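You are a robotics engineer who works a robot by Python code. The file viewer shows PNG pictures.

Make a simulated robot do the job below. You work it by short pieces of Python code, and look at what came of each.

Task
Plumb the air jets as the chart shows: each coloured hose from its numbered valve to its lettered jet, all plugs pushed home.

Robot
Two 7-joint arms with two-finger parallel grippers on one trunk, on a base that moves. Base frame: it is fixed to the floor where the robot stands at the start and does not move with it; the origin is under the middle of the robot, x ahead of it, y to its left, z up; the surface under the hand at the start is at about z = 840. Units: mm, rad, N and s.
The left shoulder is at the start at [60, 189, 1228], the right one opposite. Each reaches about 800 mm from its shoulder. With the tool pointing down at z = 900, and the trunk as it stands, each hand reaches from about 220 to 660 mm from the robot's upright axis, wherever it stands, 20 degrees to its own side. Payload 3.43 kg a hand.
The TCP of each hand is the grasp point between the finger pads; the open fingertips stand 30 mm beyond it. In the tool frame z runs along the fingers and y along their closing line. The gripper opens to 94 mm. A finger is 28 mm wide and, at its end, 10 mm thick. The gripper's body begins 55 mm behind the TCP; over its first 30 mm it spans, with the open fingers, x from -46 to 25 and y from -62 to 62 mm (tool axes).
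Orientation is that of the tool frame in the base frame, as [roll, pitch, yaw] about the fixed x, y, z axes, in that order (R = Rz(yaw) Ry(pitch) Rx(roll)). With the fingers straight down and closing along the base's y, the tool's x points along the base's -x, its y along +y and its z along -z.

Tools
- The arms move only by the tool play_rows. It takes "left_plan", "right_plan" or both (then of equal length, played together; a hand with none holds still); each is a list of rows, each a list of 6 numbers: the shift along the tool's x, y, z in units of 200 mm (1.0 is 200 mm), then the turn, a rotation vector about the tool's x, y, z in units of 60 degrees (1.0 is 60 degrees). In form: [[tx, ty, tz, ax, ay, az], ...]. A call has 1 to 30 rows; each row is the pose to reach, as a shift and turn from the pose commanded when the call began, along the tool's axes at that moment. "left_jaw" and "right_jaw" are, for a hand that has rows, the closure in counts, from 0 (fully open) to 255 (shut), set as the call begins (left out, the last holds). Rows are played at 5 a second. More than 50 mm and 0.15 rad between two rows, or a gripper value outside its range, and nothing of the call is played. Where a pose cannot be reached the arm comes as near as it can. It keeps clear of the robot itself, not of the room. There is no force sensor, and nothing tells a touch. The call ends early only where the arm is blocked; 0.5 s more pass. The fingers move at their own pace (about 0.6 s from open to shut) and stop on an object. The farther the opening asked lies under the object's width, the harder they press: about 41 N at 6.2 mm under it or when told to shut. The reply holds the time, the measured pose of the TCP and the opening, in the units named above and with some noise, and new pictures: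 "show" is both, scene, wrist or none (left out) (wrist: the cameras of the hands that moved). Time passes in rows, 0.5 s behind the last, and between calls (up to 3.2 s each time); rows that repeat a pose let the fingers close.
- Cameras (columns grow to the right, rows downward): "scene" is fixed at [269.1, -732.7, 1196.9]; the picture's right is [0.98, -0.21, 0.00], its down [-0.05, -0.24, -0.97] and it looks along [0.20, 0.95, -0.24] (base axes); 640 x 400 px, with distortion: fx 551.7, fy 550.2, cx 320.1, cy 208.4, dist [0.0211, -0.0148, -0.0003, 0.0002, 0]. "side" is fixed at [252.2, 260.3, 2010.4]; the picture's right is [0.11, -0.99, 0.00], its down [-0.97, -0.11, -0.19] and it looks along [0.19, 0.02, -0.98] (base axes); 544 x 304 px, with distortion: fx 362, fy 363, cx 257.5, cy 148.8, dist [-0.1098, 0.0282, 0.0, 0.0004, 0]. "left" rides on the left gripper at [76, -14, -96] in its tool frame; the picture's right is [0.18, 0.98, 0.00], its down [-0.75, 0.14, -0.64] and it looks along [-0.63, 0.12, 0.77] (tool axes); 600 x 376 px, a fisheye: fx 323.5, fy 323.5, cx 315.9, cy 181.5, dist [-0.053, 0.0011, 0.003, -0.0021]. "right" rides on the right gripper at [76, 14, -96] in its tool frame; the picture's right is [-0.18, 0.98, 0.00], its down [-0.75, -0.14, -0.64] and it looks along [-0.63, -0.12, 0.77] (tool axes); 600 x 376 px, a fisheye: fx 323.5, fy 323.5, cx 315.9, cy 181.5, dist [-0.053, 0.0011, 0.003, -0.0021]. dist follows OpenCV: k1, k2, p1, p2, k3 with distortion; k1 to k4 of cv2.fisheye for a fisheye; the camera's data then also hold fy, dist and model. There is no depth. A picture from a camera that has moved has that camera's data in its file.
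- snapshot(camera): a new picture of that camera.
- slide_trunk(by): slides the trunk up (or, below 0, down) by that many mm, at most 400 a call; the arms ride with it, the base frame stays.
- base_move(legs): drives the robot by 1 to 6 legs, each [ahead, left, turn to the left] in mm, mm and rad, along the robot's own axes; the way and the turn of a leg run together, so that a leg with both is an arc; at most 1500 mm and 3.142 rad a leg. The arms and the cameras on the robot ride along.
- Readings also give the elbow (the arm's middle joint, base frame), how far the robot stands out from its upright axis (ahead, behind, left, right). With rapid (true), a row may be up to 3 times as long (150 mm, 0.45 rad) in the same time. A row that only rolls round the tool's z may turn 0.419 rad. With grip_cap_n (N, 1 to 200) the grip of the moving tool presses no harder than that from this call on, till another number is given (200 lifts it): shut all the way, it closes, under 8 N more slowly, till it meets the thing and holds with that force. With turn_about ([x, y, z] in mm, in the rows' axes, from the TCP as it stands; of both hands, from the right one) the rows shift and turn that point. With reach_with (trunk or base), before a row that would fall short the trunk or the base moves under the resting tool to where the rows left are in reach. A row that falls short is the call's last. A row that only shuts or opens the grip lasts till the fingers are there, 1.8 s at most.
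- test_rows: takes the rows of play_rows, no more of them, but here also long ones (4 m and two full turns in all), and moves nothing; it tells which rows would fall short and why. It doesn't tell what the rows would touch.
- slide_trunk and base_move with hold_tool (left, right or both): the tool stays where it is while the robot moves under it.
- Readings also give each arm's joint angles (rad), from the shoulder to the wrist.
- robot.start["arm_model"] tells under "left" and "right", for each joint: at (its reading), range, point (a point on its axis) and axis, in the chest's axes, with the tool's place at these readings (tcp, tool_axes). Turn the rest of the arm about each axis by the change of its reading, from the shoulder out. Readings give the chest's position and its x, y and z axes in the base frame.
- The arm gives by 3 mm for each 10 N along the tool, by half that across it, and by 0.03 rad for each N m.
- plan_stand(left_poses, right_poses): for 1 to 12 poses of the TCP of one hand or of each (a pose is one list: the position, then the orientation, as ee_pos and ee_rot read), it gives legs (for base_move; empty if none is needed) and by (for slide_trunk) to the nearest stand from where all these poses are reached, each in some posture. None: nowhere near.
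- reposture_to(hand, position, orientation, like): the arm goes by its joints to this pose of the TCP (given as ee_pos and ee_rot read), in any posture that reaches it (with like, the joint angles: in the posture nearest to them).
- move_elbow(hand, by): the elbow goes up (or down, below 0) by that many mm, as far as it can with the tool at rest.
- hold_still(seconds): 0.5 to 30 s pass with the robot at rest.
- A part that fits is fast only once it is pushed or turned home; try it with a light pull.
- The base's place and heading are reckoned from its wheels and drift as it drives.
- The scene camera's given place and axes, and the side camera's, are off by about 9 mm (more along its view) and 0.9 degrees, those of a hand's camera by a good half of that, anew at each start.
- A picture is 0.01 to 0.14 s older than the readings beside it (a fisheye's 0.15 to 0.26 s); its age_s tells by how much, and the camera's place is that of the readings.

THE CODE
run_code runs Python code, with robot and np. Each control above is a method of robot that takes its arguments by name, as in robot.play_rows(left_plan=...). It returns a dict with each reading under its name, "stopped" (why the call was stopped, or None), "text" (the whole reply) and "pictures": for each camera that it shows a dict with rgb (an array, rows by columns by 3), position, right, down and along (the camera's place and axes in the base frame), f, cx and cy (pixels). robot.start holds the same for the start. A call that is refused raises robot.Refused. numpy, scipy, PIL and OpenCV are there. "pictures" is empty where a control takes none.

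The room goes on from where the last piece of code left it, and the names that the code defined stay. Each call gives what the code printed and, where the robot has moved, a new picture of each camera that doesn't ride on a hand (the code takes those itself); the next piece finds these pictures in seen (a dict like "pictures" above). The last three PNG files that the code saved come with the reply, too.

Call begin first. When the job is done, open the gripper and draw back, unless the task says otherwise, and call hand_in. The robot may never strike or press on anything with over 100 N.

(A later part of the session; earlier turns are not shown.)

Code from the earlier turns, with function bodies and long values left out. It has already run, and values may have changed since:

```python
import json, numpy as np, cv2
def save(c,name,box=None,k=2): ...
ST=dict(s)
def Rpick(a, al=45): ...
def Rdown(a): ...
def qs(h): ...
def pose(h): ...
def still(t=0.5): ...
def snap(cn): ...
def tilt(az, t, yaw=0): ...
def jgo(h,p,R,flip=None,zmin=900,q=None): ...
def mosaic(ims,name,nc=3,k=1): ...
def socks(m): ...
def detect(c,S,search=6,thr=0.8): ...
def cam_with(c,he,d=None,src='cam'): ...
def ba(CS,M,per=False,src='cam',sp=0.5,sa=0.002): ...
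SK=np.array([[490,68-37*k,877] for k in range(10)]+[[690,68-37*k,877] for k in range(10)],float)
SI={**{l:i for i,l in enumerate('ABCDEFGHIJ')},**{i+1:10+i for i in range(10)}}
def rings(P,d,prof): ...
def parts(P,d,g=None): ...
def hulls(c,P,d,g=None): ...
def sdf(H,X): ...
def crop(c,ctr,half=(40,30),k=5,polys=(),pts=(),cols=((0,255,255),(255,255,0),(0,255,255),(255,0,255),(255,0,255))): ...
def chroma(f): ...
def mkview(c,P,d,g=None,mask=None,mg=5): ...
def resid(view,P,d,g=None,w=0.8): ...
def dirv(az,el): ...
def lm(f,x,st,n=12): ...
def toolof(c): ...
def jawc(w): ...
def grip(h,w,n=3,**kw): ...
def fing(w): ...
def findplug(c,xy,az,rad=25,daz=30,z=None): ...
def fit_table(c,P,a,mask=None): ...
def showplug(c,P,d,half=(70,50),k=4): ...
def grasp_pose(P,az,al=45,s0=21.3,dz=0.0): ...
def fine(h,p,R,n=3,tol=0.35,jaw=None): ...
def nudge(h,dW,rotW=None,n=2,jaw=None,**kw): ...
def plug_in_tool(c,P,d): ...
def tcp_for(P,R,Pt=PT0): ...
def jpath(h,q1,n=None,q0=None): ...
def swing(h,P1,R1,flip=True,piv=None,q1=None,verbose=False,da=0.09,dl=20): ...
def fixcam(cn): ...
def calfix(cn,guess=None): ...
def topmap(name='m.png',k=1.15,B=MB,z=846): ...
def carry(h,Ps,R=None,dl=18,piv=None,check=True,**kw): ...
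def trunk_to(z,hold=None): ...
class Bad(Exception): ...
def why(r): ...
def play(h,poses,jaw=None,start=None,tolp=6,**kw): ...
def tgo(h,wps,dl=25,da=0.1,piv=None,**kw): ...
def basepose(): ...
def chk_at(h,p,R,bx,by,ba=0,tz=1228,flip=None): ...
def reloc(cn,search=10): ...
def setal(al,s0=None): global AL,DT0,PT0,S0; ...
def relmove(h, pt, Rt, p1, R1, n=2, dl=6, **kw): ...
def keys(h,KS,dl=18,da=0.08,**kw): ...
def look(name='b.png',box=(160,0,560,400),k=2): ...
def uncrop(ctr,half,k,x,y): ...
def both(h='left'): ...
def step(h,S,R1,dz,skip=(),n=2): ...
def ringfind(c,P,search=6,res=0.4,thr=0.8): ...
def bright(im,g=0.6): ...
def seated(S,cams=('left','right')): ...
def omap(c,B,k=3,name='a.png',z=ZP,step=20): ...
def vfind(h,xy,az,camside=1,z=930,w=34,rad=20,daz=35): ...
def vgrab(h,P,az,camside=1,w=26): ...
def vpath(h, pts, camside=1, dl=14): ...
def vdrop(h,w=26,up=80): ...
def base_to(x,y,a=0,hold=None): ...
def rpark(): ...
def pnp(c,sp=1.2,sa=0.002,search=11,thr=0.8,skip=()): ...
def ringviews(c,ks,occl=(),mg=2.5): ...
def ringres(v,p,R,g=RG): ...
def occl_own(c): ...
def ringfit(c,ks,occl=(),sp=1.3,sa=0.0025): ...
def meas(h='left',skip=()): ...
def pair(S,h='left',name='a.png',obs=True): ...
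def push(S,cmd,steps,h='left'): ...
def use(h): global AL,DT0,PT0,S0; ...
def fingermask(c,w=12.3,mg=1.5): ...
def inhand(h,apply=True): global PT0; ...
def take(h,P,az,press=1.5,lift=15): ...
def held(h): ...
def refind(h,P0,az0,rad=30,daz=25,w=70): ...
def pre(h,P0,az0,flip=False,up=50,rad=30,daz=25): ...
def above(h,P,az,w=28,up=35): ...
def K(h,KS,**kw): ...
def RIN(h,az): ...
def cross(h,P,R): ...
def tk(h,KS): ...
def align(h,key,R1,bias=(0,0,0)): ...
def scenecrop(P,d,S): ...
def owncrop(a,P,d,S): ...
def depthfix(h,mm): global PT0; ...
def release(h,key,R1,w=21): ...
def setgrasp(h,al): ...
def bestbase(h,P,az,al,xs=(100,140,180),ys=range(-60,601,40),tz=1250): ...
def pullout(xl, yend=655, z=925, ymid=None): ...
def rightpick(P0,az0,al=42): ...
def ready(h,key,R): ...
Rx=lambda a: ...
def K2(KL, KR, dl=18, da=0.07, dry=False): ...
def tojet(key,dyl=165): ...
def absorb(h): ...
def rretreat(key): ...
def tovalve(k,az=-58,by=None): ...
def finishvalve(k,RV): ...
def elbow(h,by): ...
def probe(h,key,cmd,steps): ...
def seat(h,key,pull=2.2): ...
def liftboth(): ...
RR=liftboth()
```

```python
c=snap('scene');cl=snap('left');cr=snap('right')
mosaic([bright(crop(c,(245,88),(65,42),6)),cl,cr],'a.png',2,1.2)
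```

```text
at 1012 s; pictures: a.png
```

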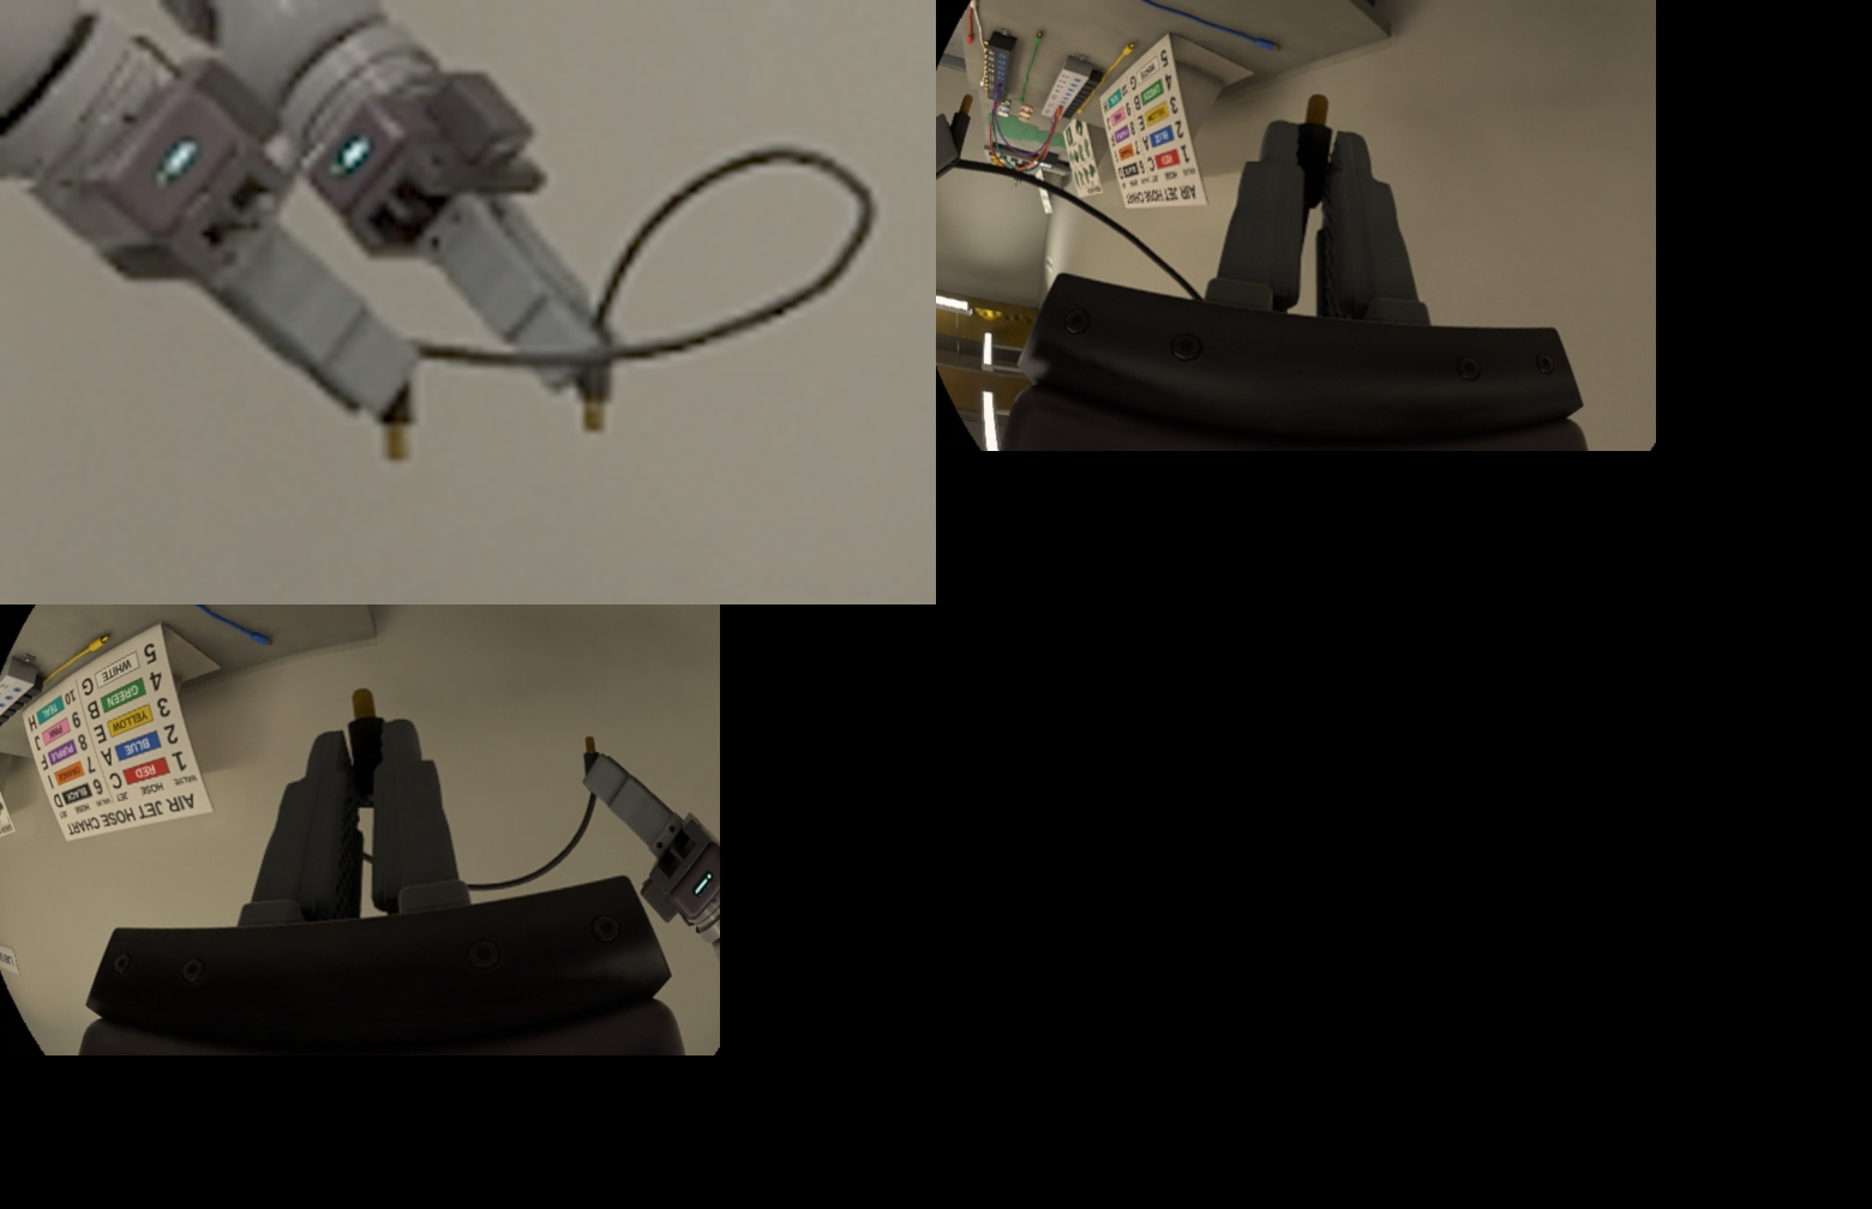

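```python
import time;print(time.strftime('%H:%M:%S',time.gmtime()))
ims=[]
def sc(): ims.append(bright(crop(snap('scene'),(240,70),(80,65),4)))
for t in (55,65,48):
    K('left',[((700,785,1135),tilt(-50,t))],da=0.05);still(1.0);sc()
mosaic(ims,'a.png',3)
```

```text
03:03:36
left [ 701.  784. 1136.] [ 0.56  0.87  0.1   1.6   1.29  0.96 -2.44] span 209
Traceback (most recent call last):
  File "code126", line 5, in <module>
    K('left',[((700,785,1135),tilt(-50,t))],da=0.05);still(1.0);sc()
    ~^^^^^^^^^^^^^^^^^^^^^^^^^^^^^^^^^^^^^^^^^^^^^^^
  File "code83", line 3, in K
    use(h);r=keys(h,KS,**kw);print(h,held(h).round(),qs(h),'span %.0f'%np.linalg.norm(held('left')-held('right')))
             ~~~~^^^^^^^^^^^
  File "code38", line 3, in keys
    wp=[(np.array(P,float)-R@PT0,R) for P,R in KS];return tgo(h,wp,dl,da,PT0,**kw)
                                                          ~~~^^^^^^^^^^^^^^^^^^^^^
  File "code33", line 16, in tgo
    if 'every' not in t: raise Bad(t)
                         ^^^^^^^^^^^^
Bad: left hand would fall short: row 1 (row 1: joint 6 at its end (1 is at the shoulder); short by 9.0 mm and 0.209 rad; another posture of the arm reaches the last pose; with reach_with the robot looks for a place from which the rows are in reach)
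at 1015 s; pictures: scene, side
```

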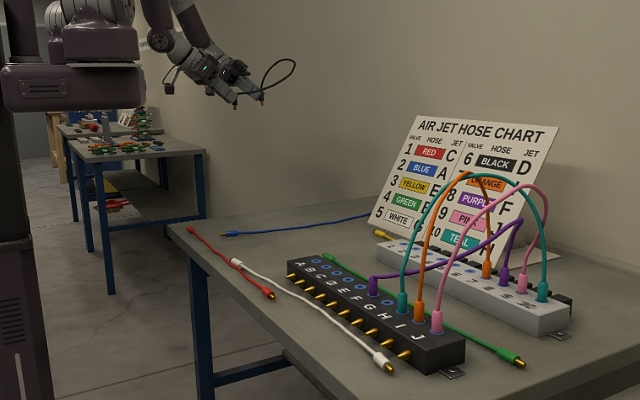

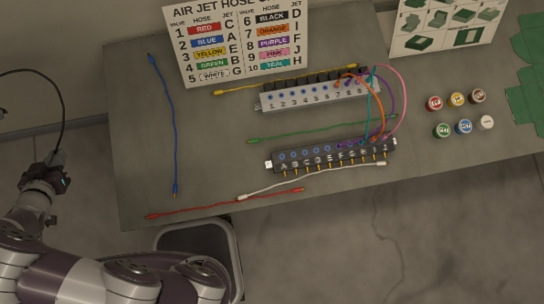

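```python
ims=[]
def sc(): ims.append(bright(crop(snap('scene'),(240,105),(80,100),3)))
K('left',[((700,785,1135),tilt(-50,50))],da=0.05)
trunk_to(1260,'both')
K('right',[((560,640,940),RR)]);still(1);sc()
K('left',[((670,760,1200),tilt(-50,50))]);still(1);sc()
mosaic(ims,'a.png',3)
```

```text
left [ 700.  785. 1134.] [ 0.54  0.86  0.09  1.6   1.25  0.92 -2.39] span 209
right [563. 640. 941.] [-1.04  0.86  0.66  1.41 -1.9   0.74  2.86] span 278
Traceback (most recent call last):
  File "code127", line 6, in <module>
    K('left',[((670,760,1200),tilt(-50,50))]);still(1);sc()
    ~^^^^^^^^^^^^^^^^^^^^^^^^^^^^^^^^^^^^^^^^
  File "code83", line 3, in K
    use(h);r=keys(h,KS,**kw);print(h,held(h).round(),qs(h),'span %.0f'%np.linalg.norm(held('left')-held('right')))
             ~~~~^^^^^^^^^^^
  File "code38", line 3, in keys
    wp=[(np.array(P,float)-R@PT0,R) for P,R in KS];return tgo(h,wp,dl,da,PT0,**kw)
                                                          ~~~^^^^^^^^^^^^^^^^^^^^^
  File "code33", line 16, in tgo
    if 'every' not in t: raise Bad(t)
                         ^^^^^^^^^^^^
Bad: left hand would fall short: row 1 (row 1: joint 6 at its end (1 is at the shoulder); short by 35.0 mm and 0.0 rad; another posture of the arm reaches the last pose; with reach_with the robot looks for a place from which the rows are in reach)
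at 1022 s; pictures: scene, side
```

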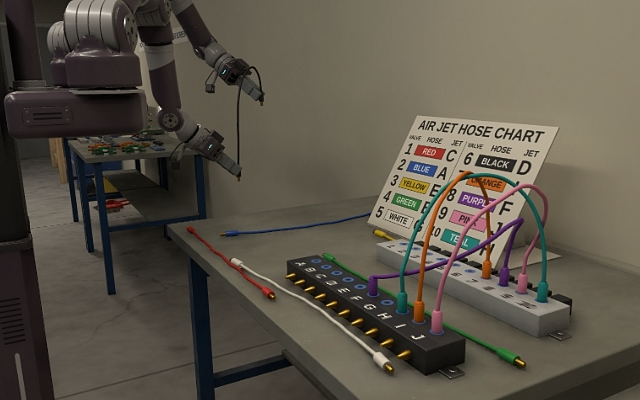

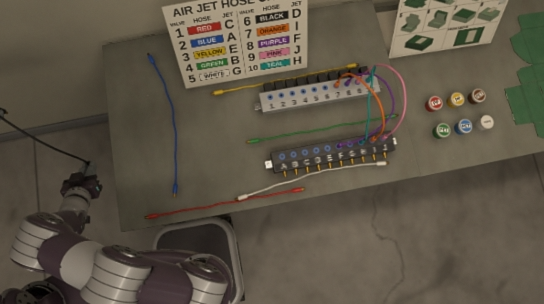

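```python
ims=[];sc()
K('left',[((700,785,1135),tilt(-50,46))],da=0.05)
K('right',[((560,640,1030),RR)]);still(1);sc()
trunk_to(1330,'both')
K('right',[((560,640,1135),RR)]);still(1);sc()
mosaic(ims,'a.png',3)
```

```text
left [ 699.  785. 1135.] [ 0.51  0.75  0.04  1.62  1.09  0.91 -2.18] span 278
right [ 560.  640. 1030.] [-1.05  0.61  0.6   1.6  -1.78  0.72  2.71] span 228
right [ 560.  638. 1135.] [-1.05  0.46  0.47  1.74 -1.62  0.7   2.5 ] span 203
at 1029 s; pictures: scene, side, a.png
```

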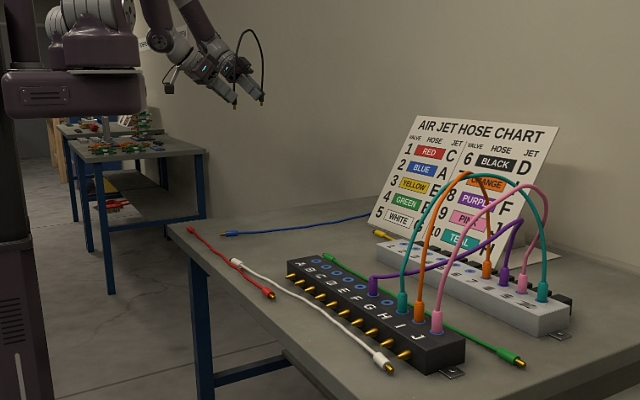

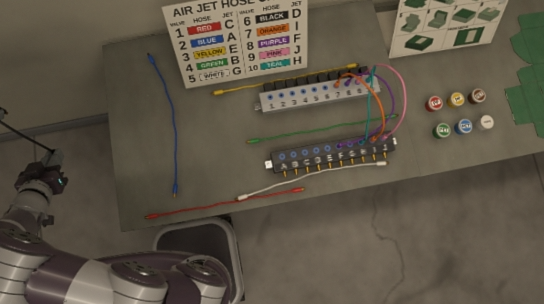

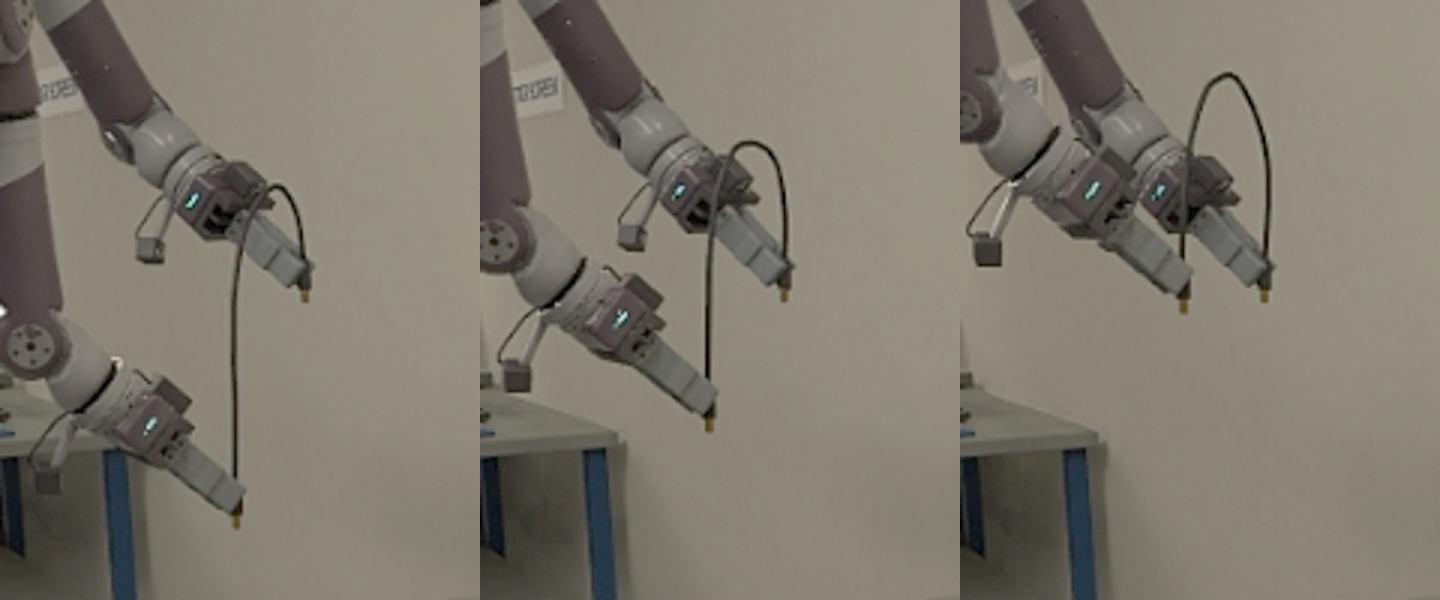

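```python
tojet('D')
absorb('right')
ready('right','D',RR)
look()
```

```text
base [  66.86 -179.43   -0.  ] 
right [ 481.  -43. 1132.] [-1.07  0.46  0.49  1.75 -1.63  0.71  2.53] span 209
right [486. -42. 921.] [-1.06  0.78  0.66  1.46 -1.86  0.74  2.83] span 246
above D [-9.96  5.23 46.04] 6 0.2623067041155712
Traceback (most recent call last):
  File "code129", line 1, in <module>
    tojet('D')
    ~~~~~^^^^^
  File "code100", line 10, in tojet
    if np.hypot(*(P-S)[:2])>9: save(a,'a.png');raise Bad('far off')
                                               ^^^^^^^^^^^^^^^^^^^^
Bad: far off
at 1041 s; pictures: scene, side, a.png
```

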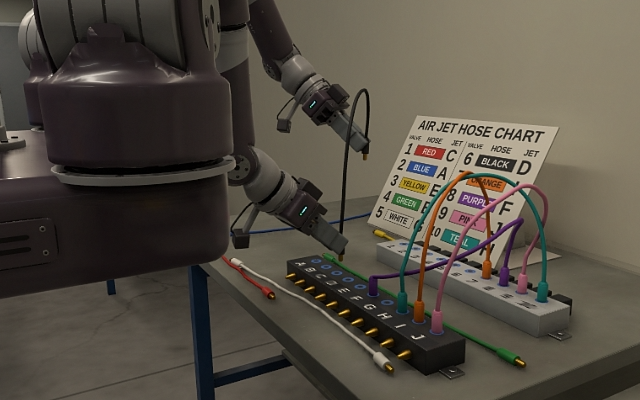

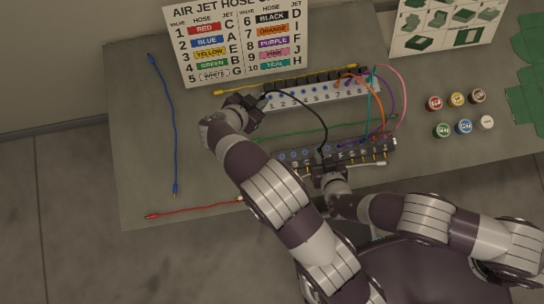

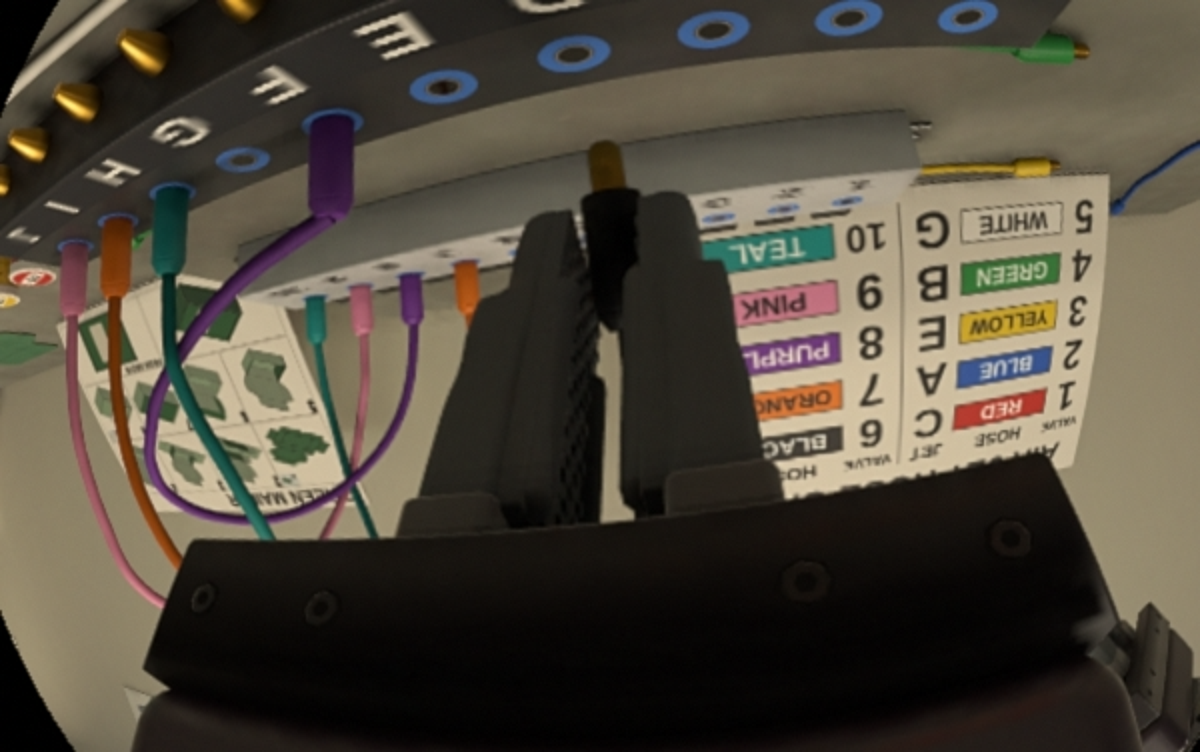

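```python
absorb('right');absorb('right')
K('right',[(SK[SI['D']]+[0,0,38],RR)],dl=8)
ready('right','D',RR)
```

```text
absorb [-5.07  4.25  3.57]
absorb [-0.08  0.04  3.5 ]
right [491. -44. 917.] [-1.02  0.79  0.68  1.44 -1.92  0.74  2.85] span 247
  in hand: axial -0.13 lateral 0.46 e 0.88
  dz 24.0 -> [-0.74  0.21 25.19] tilt [-0.28 -0.32] n 6 e 0.29
  dz 19.0 -> [ 0.88  0.69 19.8 ] tilt [0.06 0.33] n 6 e 0.30
  dz 16.5 -> [-0.58 -0.47 16.47] tilt [-0.07  0.31] n 6 e 0.34
  dz 16.5 -> [-0.21 -0.33 15.46] tilt [-0.01 -0.43] n 6 e 0.35
at 1044 s; pictures: scene, side, a.png
```

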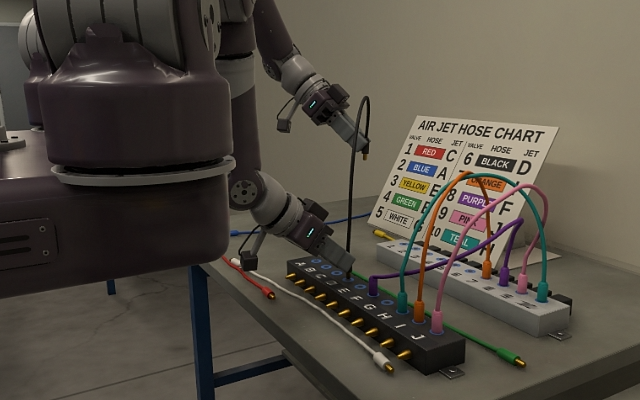

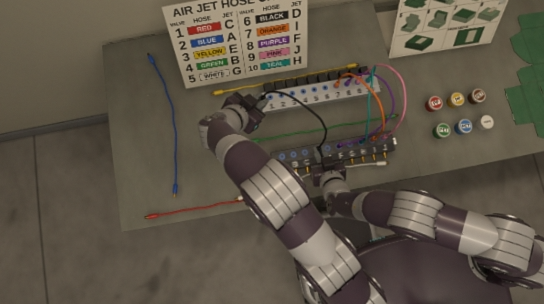

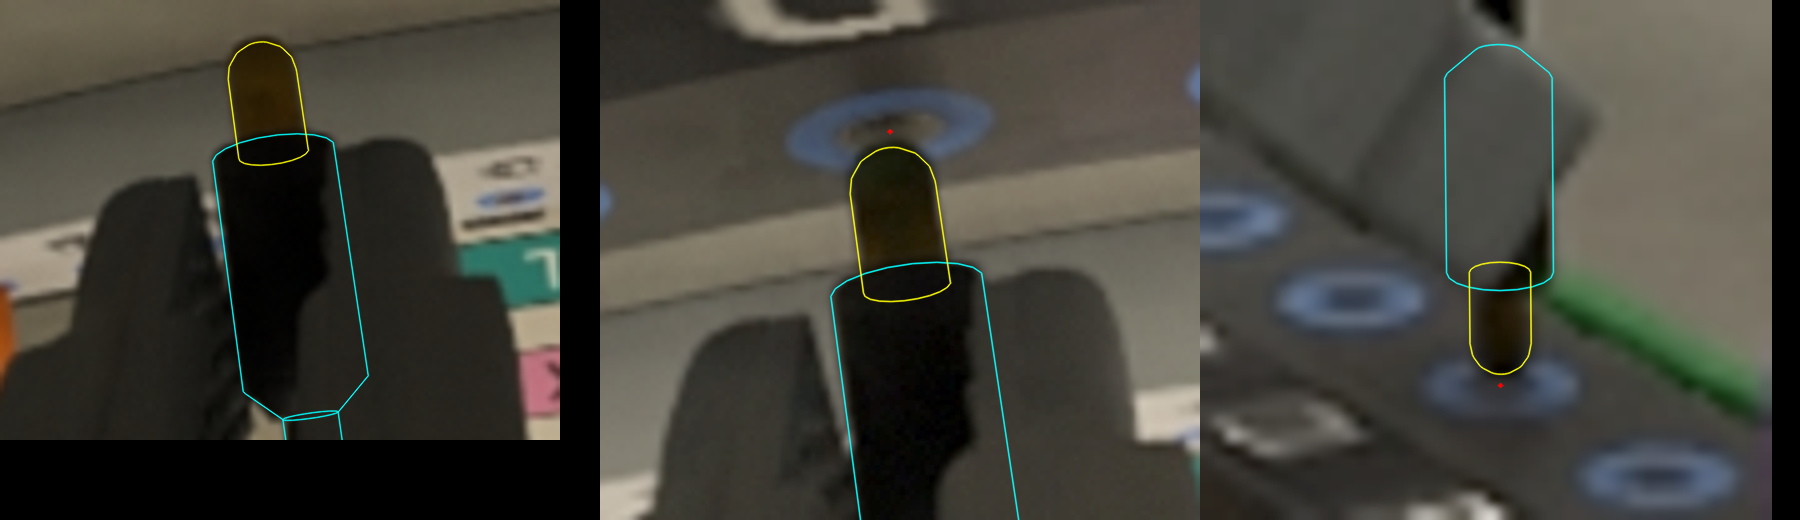

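```python
if seat('right','D'):
    im=release('right','D',RR,21);mosaic([im,crop(snap('scene'),(370,260),(90,70),4)],'a.png',2)
```

```text
11.5:[0.7, -0.0, 12.1] 8.5:[-0.0, 0.1, 9.8] 6.0:[-0.0, 0.1, 7.5] 2.0:[-0.2, 0.2, 5.3] -2.0:[0.2, 0.2, 2.1] -5.0:[0.2, 0.1, 0.2] -7.5:[0.5, 0.1, 0.1] 0.0:[0.6, 0.2, 0.1] 2.2:[0.6, 0.2, 0.1] -7.5:[0.7, 0.2, 0.1] -1.5:[0.9, 0.3, 0.1]
  seated at 0.13, in pull 0.15, end 0.10 HOLDS
at 1065 s; pictures: scene, side, a.png
```

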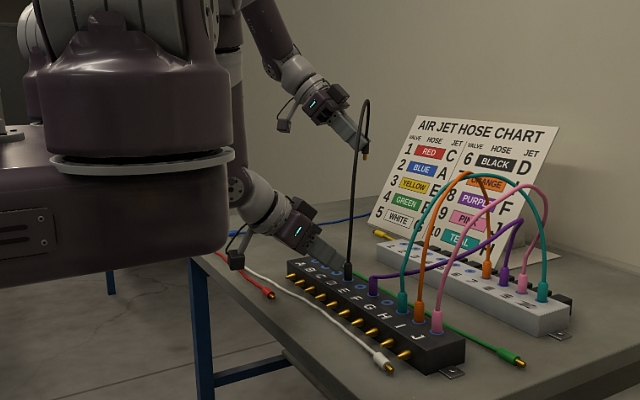

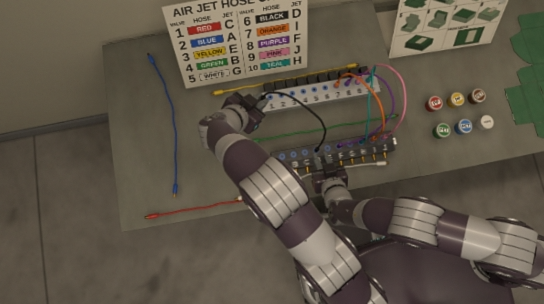

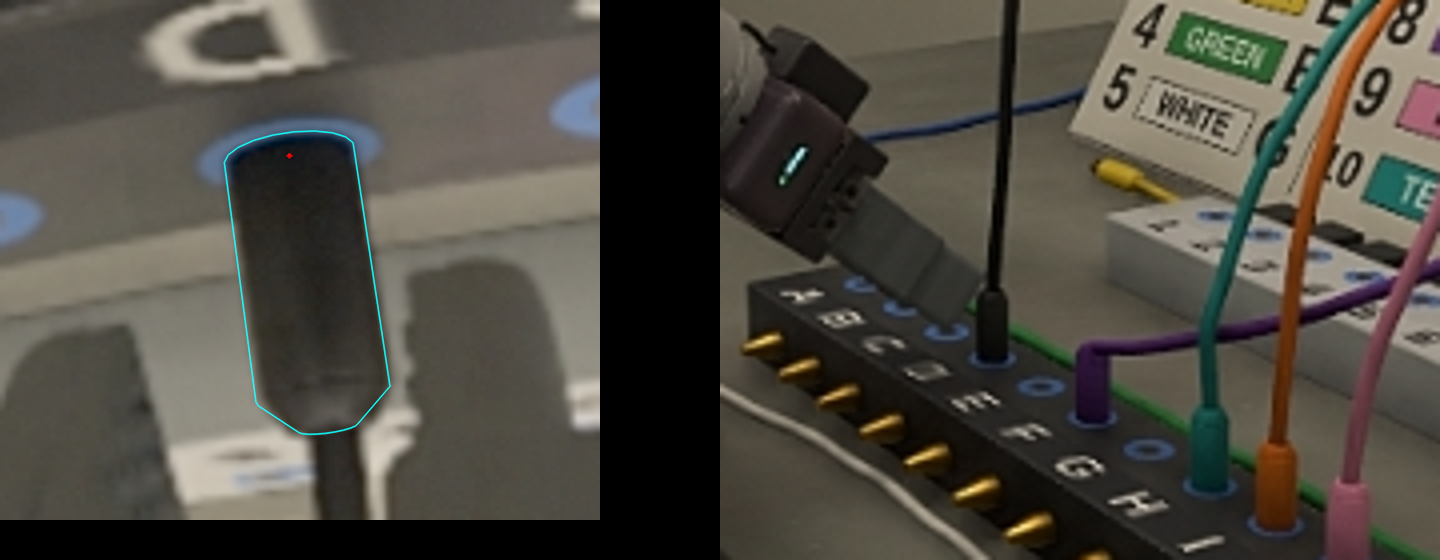

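```python
trunk_to(1250,'both')
rretreat('D')
K('left',[(held('left'),tilt(-52,48))])
RV=tovalve(6)
absorb('left')
ready('left',6,RV)
look()
```

```text
right [ 396.  -64. 1125.] [-0.81  0.55 -0.12  1.85 -0.01  0.86  0.81] span 293
left [ 623.  108. 1059.] [ 0.53  0.85  0.09  1.57  1.16  0.93 -2.32] span 756
base [146.73 -56.2   -0.  ] 
left [ 690. -115.  916.] [-0.25  0.94  0.49  1.43  2.14  0.65 -2.82] span 485
above 6 [-1.2  -1.59 39.65] 3 0.21095135123820766
absorb [-0.98 -0.67 -0.54]
  in hand: axial -0.18 lateral 0.31 e 0.88
  dz 24.0 -> [-0.57  0.44 25.23] tilt [0.11 0.18] n 4 e 0.23
  dz 19.0 -> [-0.29 -0.52 18.86] tilt [-0.34 -0.22] n 4 e 0.34
  dz 16.5 -> [ 0.66  0.2  16.31] tilt [0.2  0.06] n 4 e 0.35
  dz 16.5 -> [ 0.48  0.33 16.5 ] tilt [0.28 0.1 ] n 4 e 0.35
at 1092 s; pictures: scene, side, a.png, b.png
```

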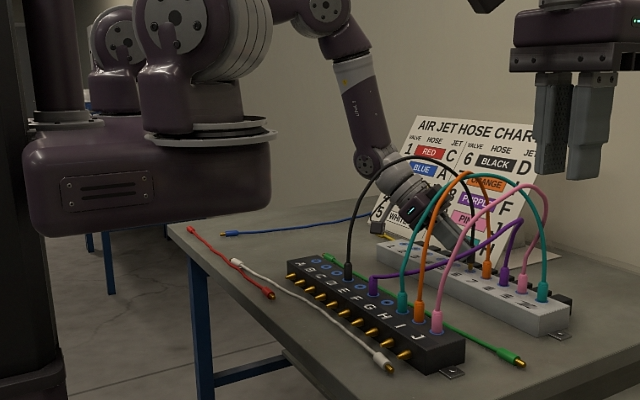

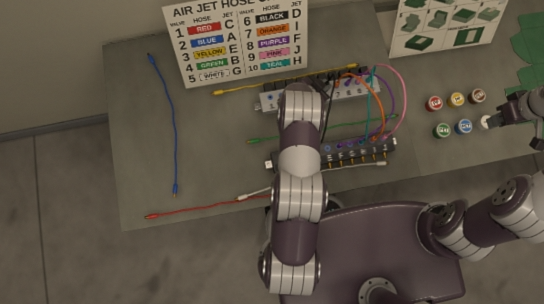

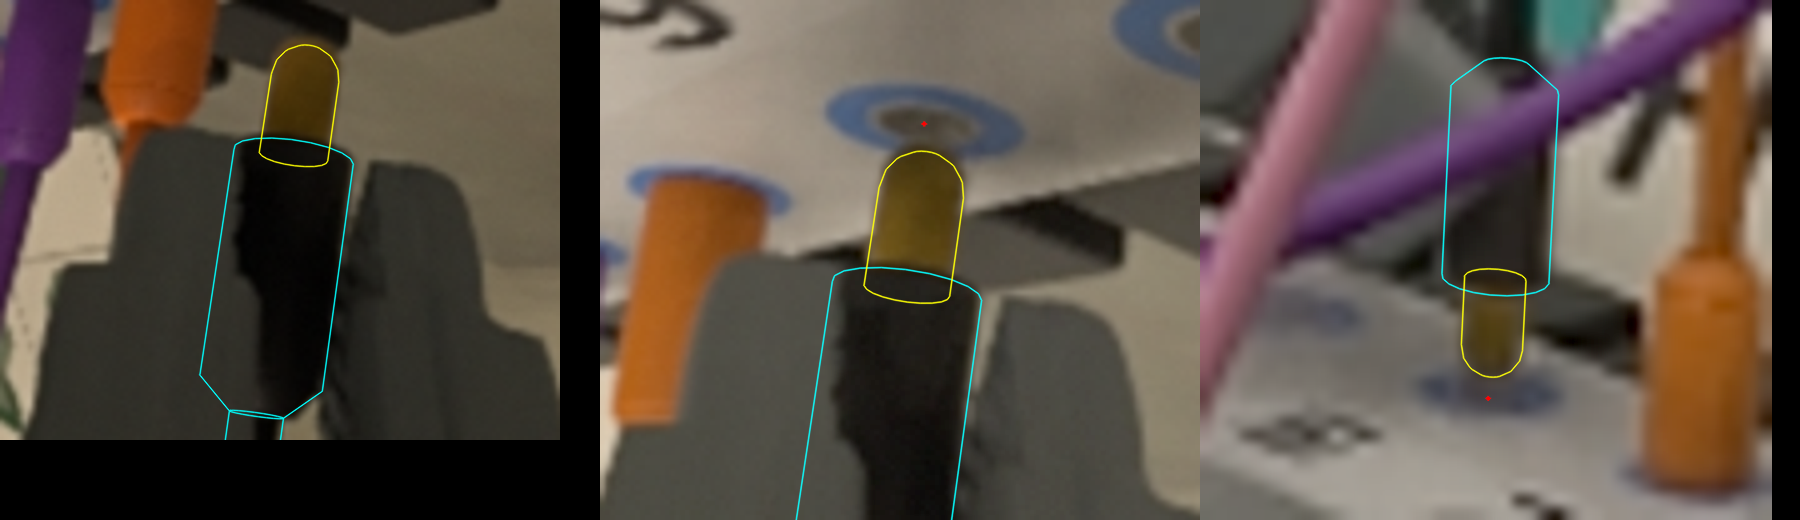

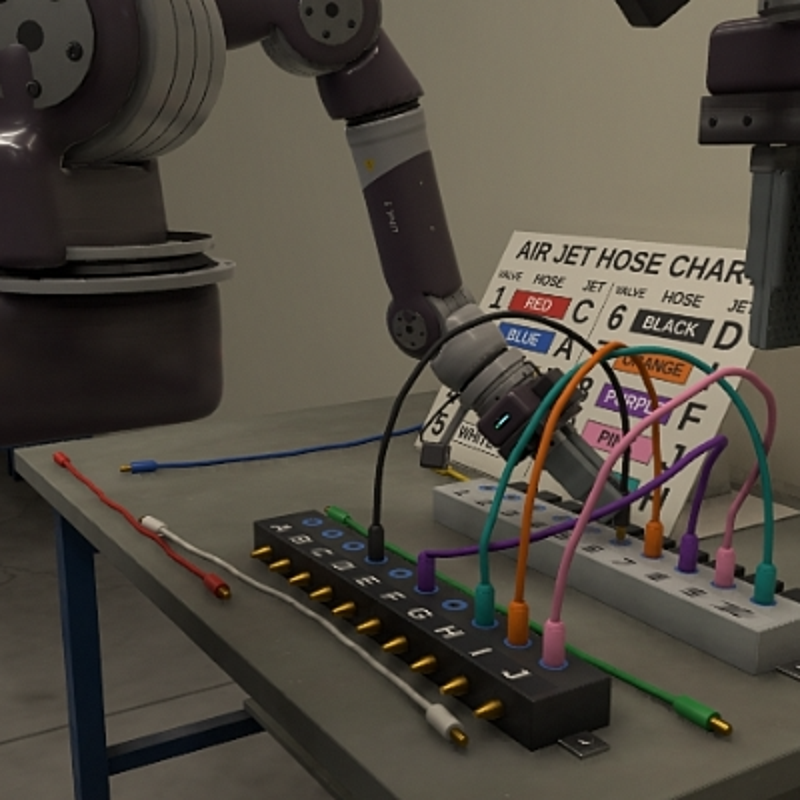

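```python
finishvalve(6,RV)
```

```text
11.5:[0.3, -0.5, 13.1] 8.5:[0.3, -0.3, 10.4] 6.0:[0.3, -0.2, 8.6] 2.0:[0.4, -0.3, 6.0] -2.0:[0.4, -0.2, 2.9] -5.0:[0.5, -0.3, 0.1] -7.5:[0.5, -0.2, 0.1] 0.0:[0.5, -0.3, 0.1] 2.2:[0.5, -0.3, 0.1] -7.5:[0.4, -0.3, 0.1] -1.5:[0.6, -0.3, 0.1]
  seated at 0.09, in pull 0.10, end 0.08 HOLDS
at 1107 s; pictures: scene, side, a.png
```

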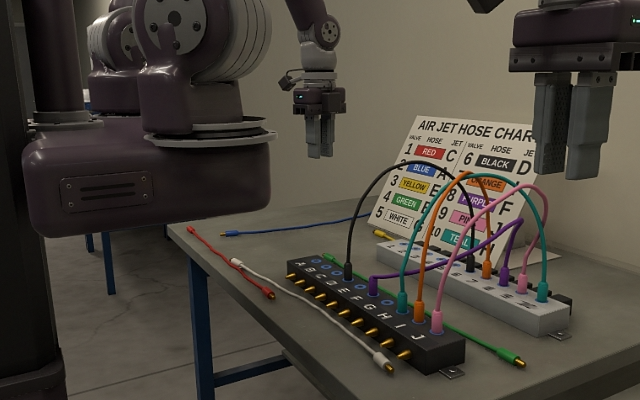

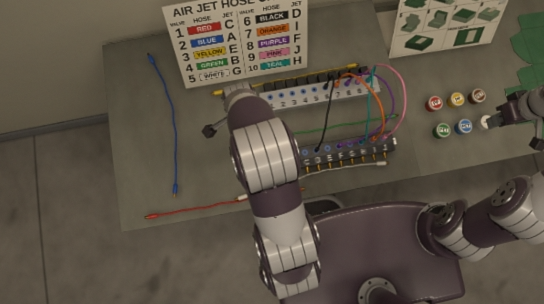

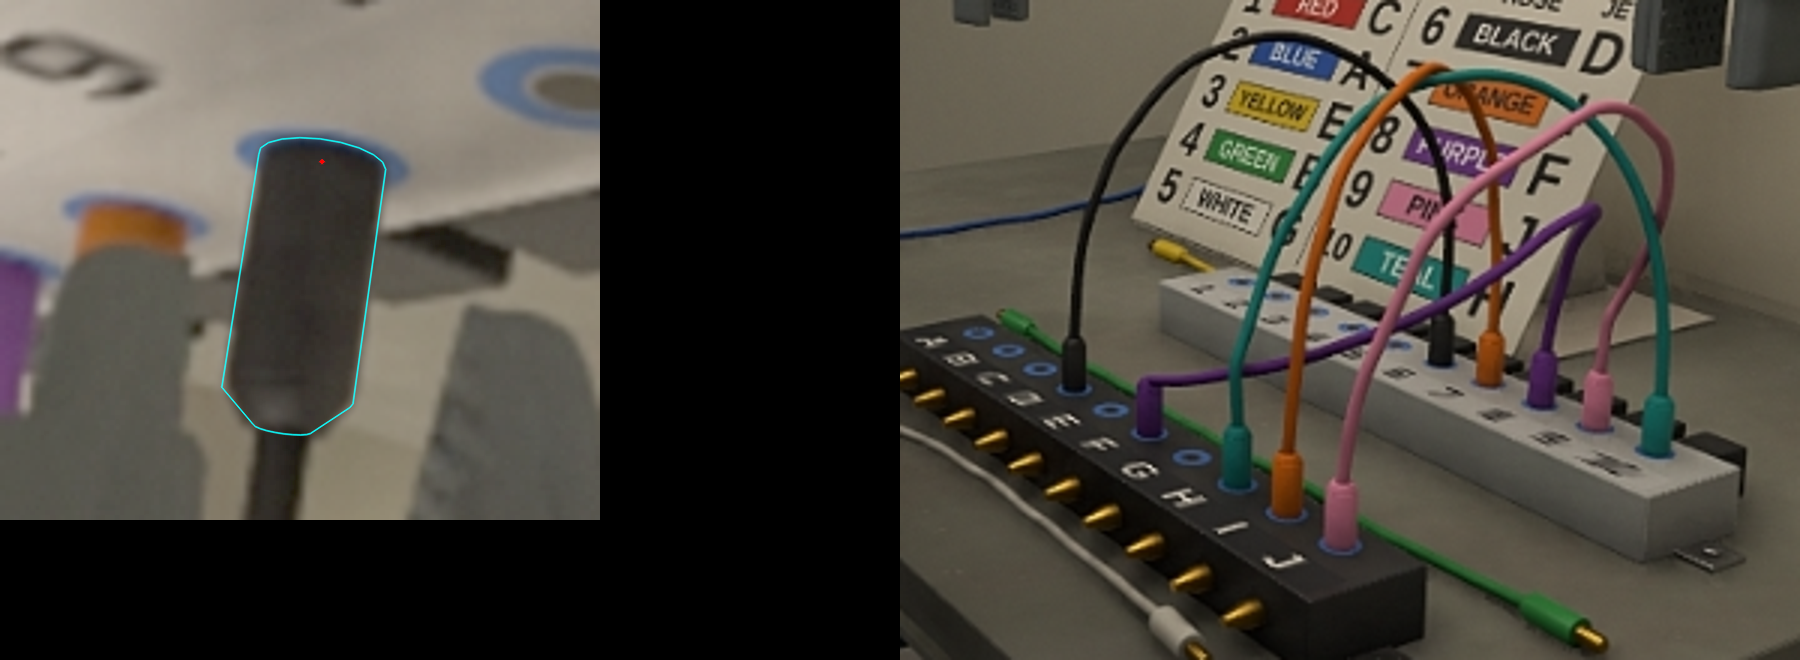

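```python
print(bestbase('left',(386,228),98,42,xs=(40,80,120),ys=range(-180,200,40)))
print(pose('left')[0],qs('left'))
base_to(80,-56)
grip('left',70,1)
jgo('left',(400,170,985),Rdown(95),flip=False,zmin=930);still(.6)
c=snap('left');save(c,'b.png',k=2)
omap(c,(340,500,0,320),4)
```

```text
[(0.37, 120, 20), (0.36, 120, 60), (0.36, 120, -20), (0.31, 80, -20), (0.3, 120, -60), (0.29, 80, 20)]
[ 559.52  172.73 1080.18] [ 0.12  0.43  0.24  1.96 -0.01  0.51 -1.5 ]
base [ 83.44 -60.46  -0.  ]
at 1113 s; pictures: scene, side, b.png, a.png
```

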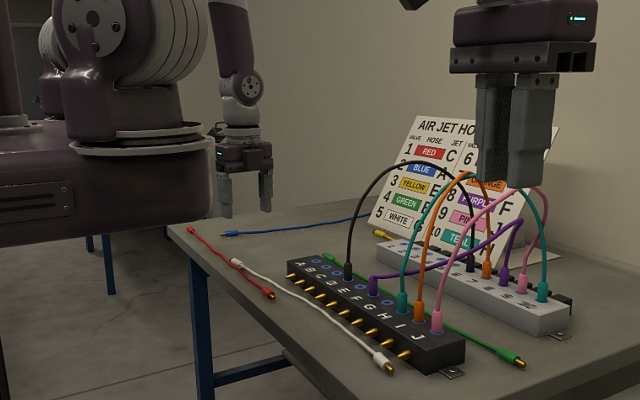

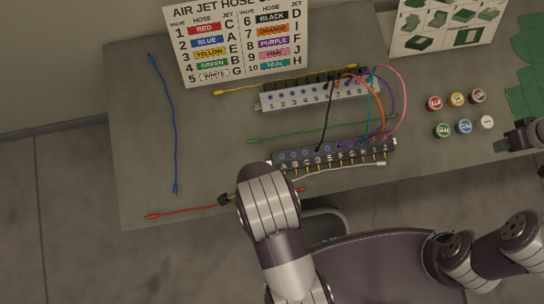

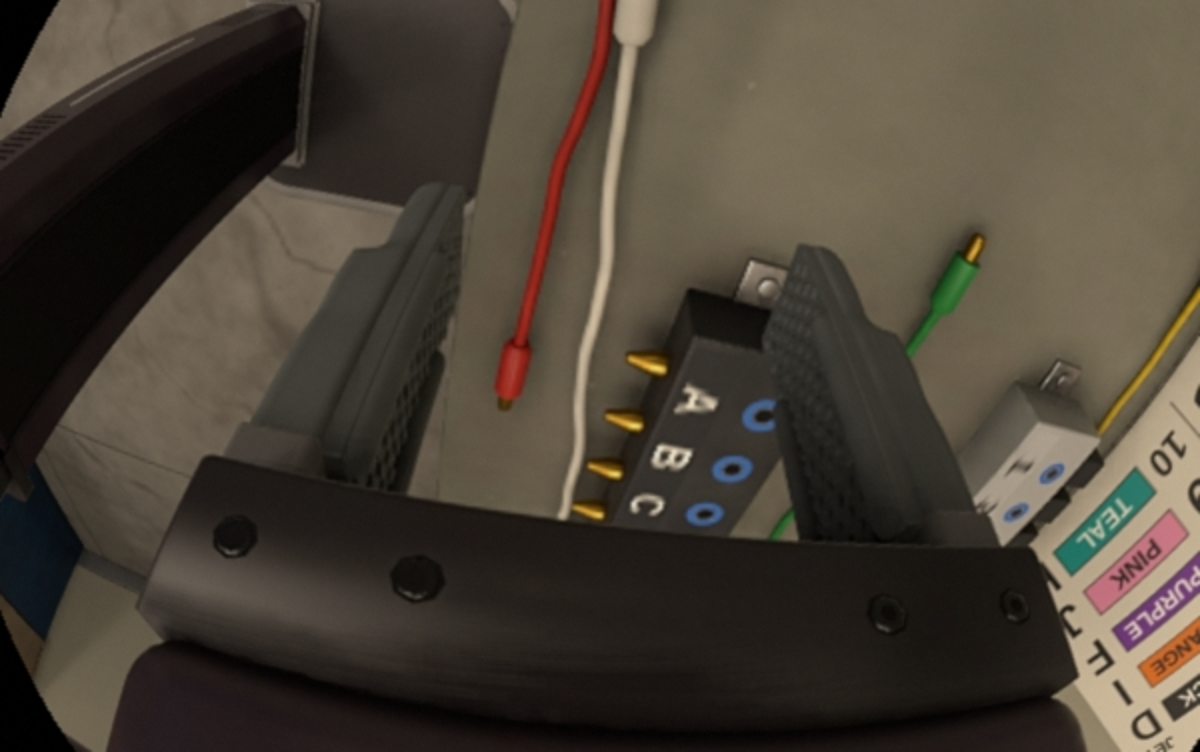

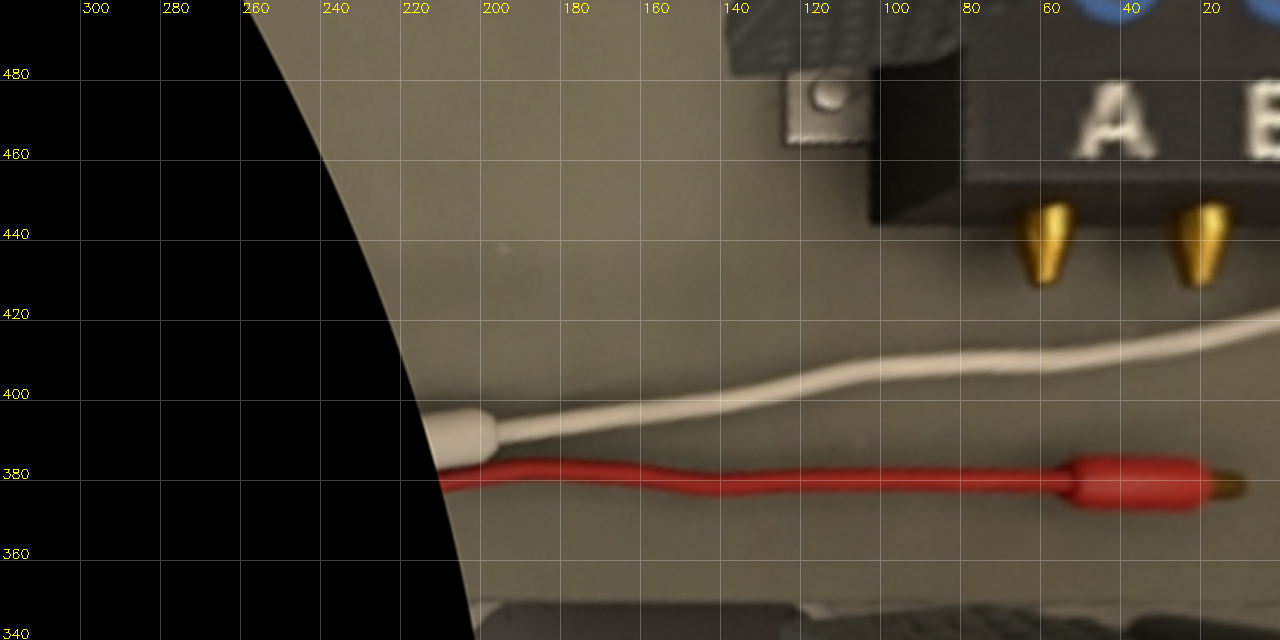

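```python
grip('left',12,2)
R=Rdown(100)
tgo('left',[((403,125,900),R)],dl=20);fine('left',np.array([403,125,884.]),R,2);still(.6)
c=snap('left');save(c,'b.png',k=2);omap(c,(360,450,80,250),7,z=844)
print(toolof(c)[0],ST['left_opening'],qs('left'))
```

```text
[403.44 123.56 884.92] 12.5 [-0.03  0.41  1.17  1.54  0.05  0.   -1.42]
at 1118 s; pictures: scene, side, b.png, a.png
```

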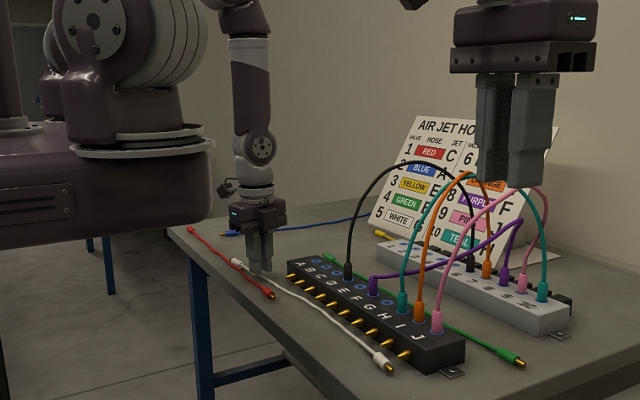

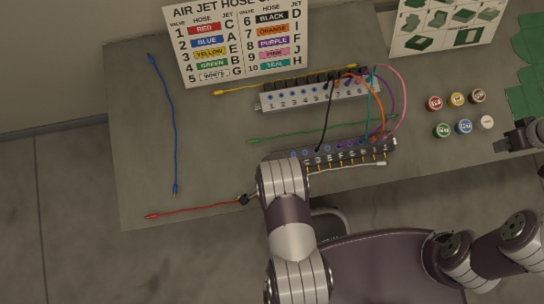

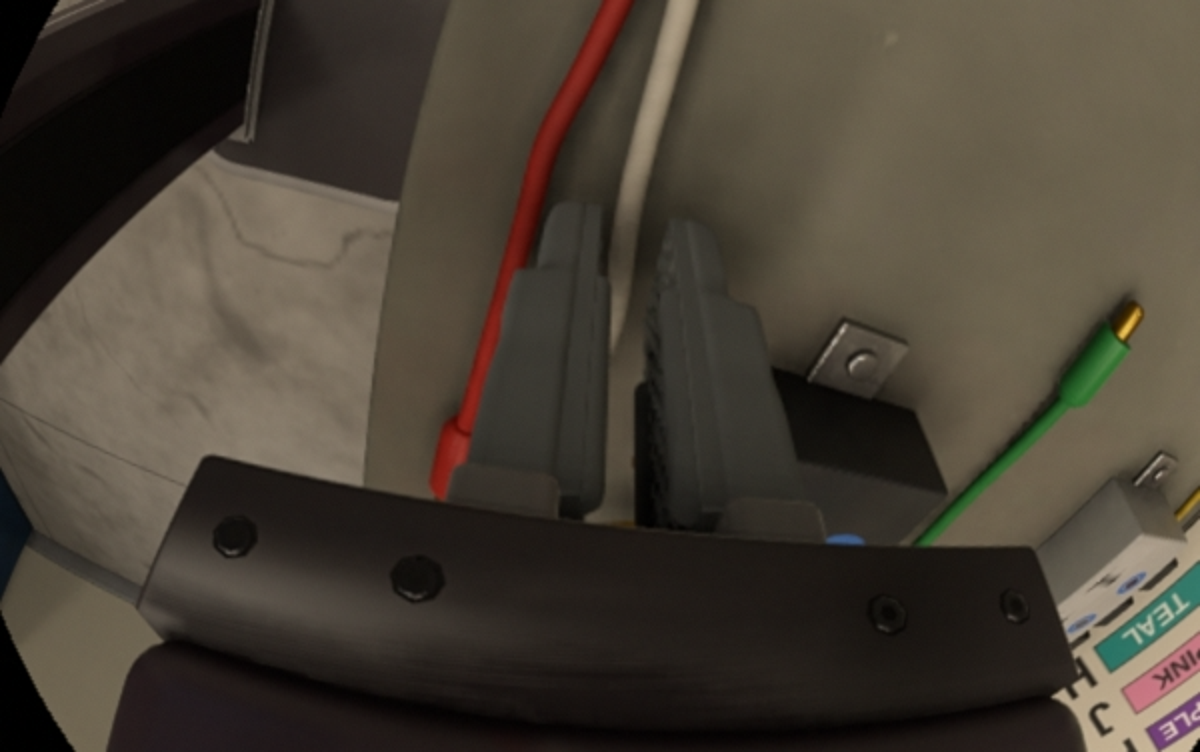

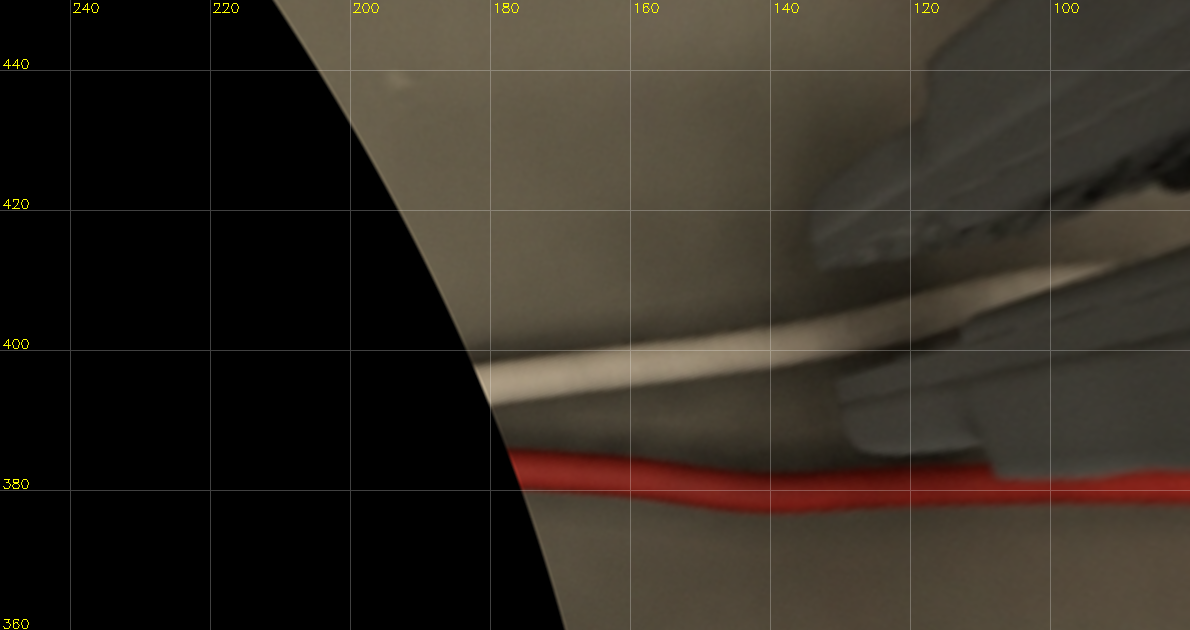

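```python
elbow('left',-40)
R=Rdown(100)
fine('left',np.array([403.5,125,876.]),R,1);fine('left',np.array([403.5,125,872.3]),R,2)
tgo('left',[((408,133,872.3),Rdown(93)),((416,152,872.3),Rdown(85)),((423,170,872.3),Rdown(82))],dl=5,da=0.04)
print(qs('left'))
grip('left',18,2);p,R=pose('left');tgo('left',[(p+[0,0,20],R),(p+[0,40,85],R)],dl=15);grip('left',70,2);still(.5)
c=snap('left');save(c,'b.png',k=2);omap(c,(340,500,0,320),4)
```

```text
left elbow [-0.03  0.27  1.4   1.37  0.04  0.09 -1.41] left hand out of reach, approached as far as the arm can: row 1
[ 0.14  0.39  1.34  1.27 -0.    0.14 -1.84]
at 1128 s; pictures: scene, side, b.png, a.png
```

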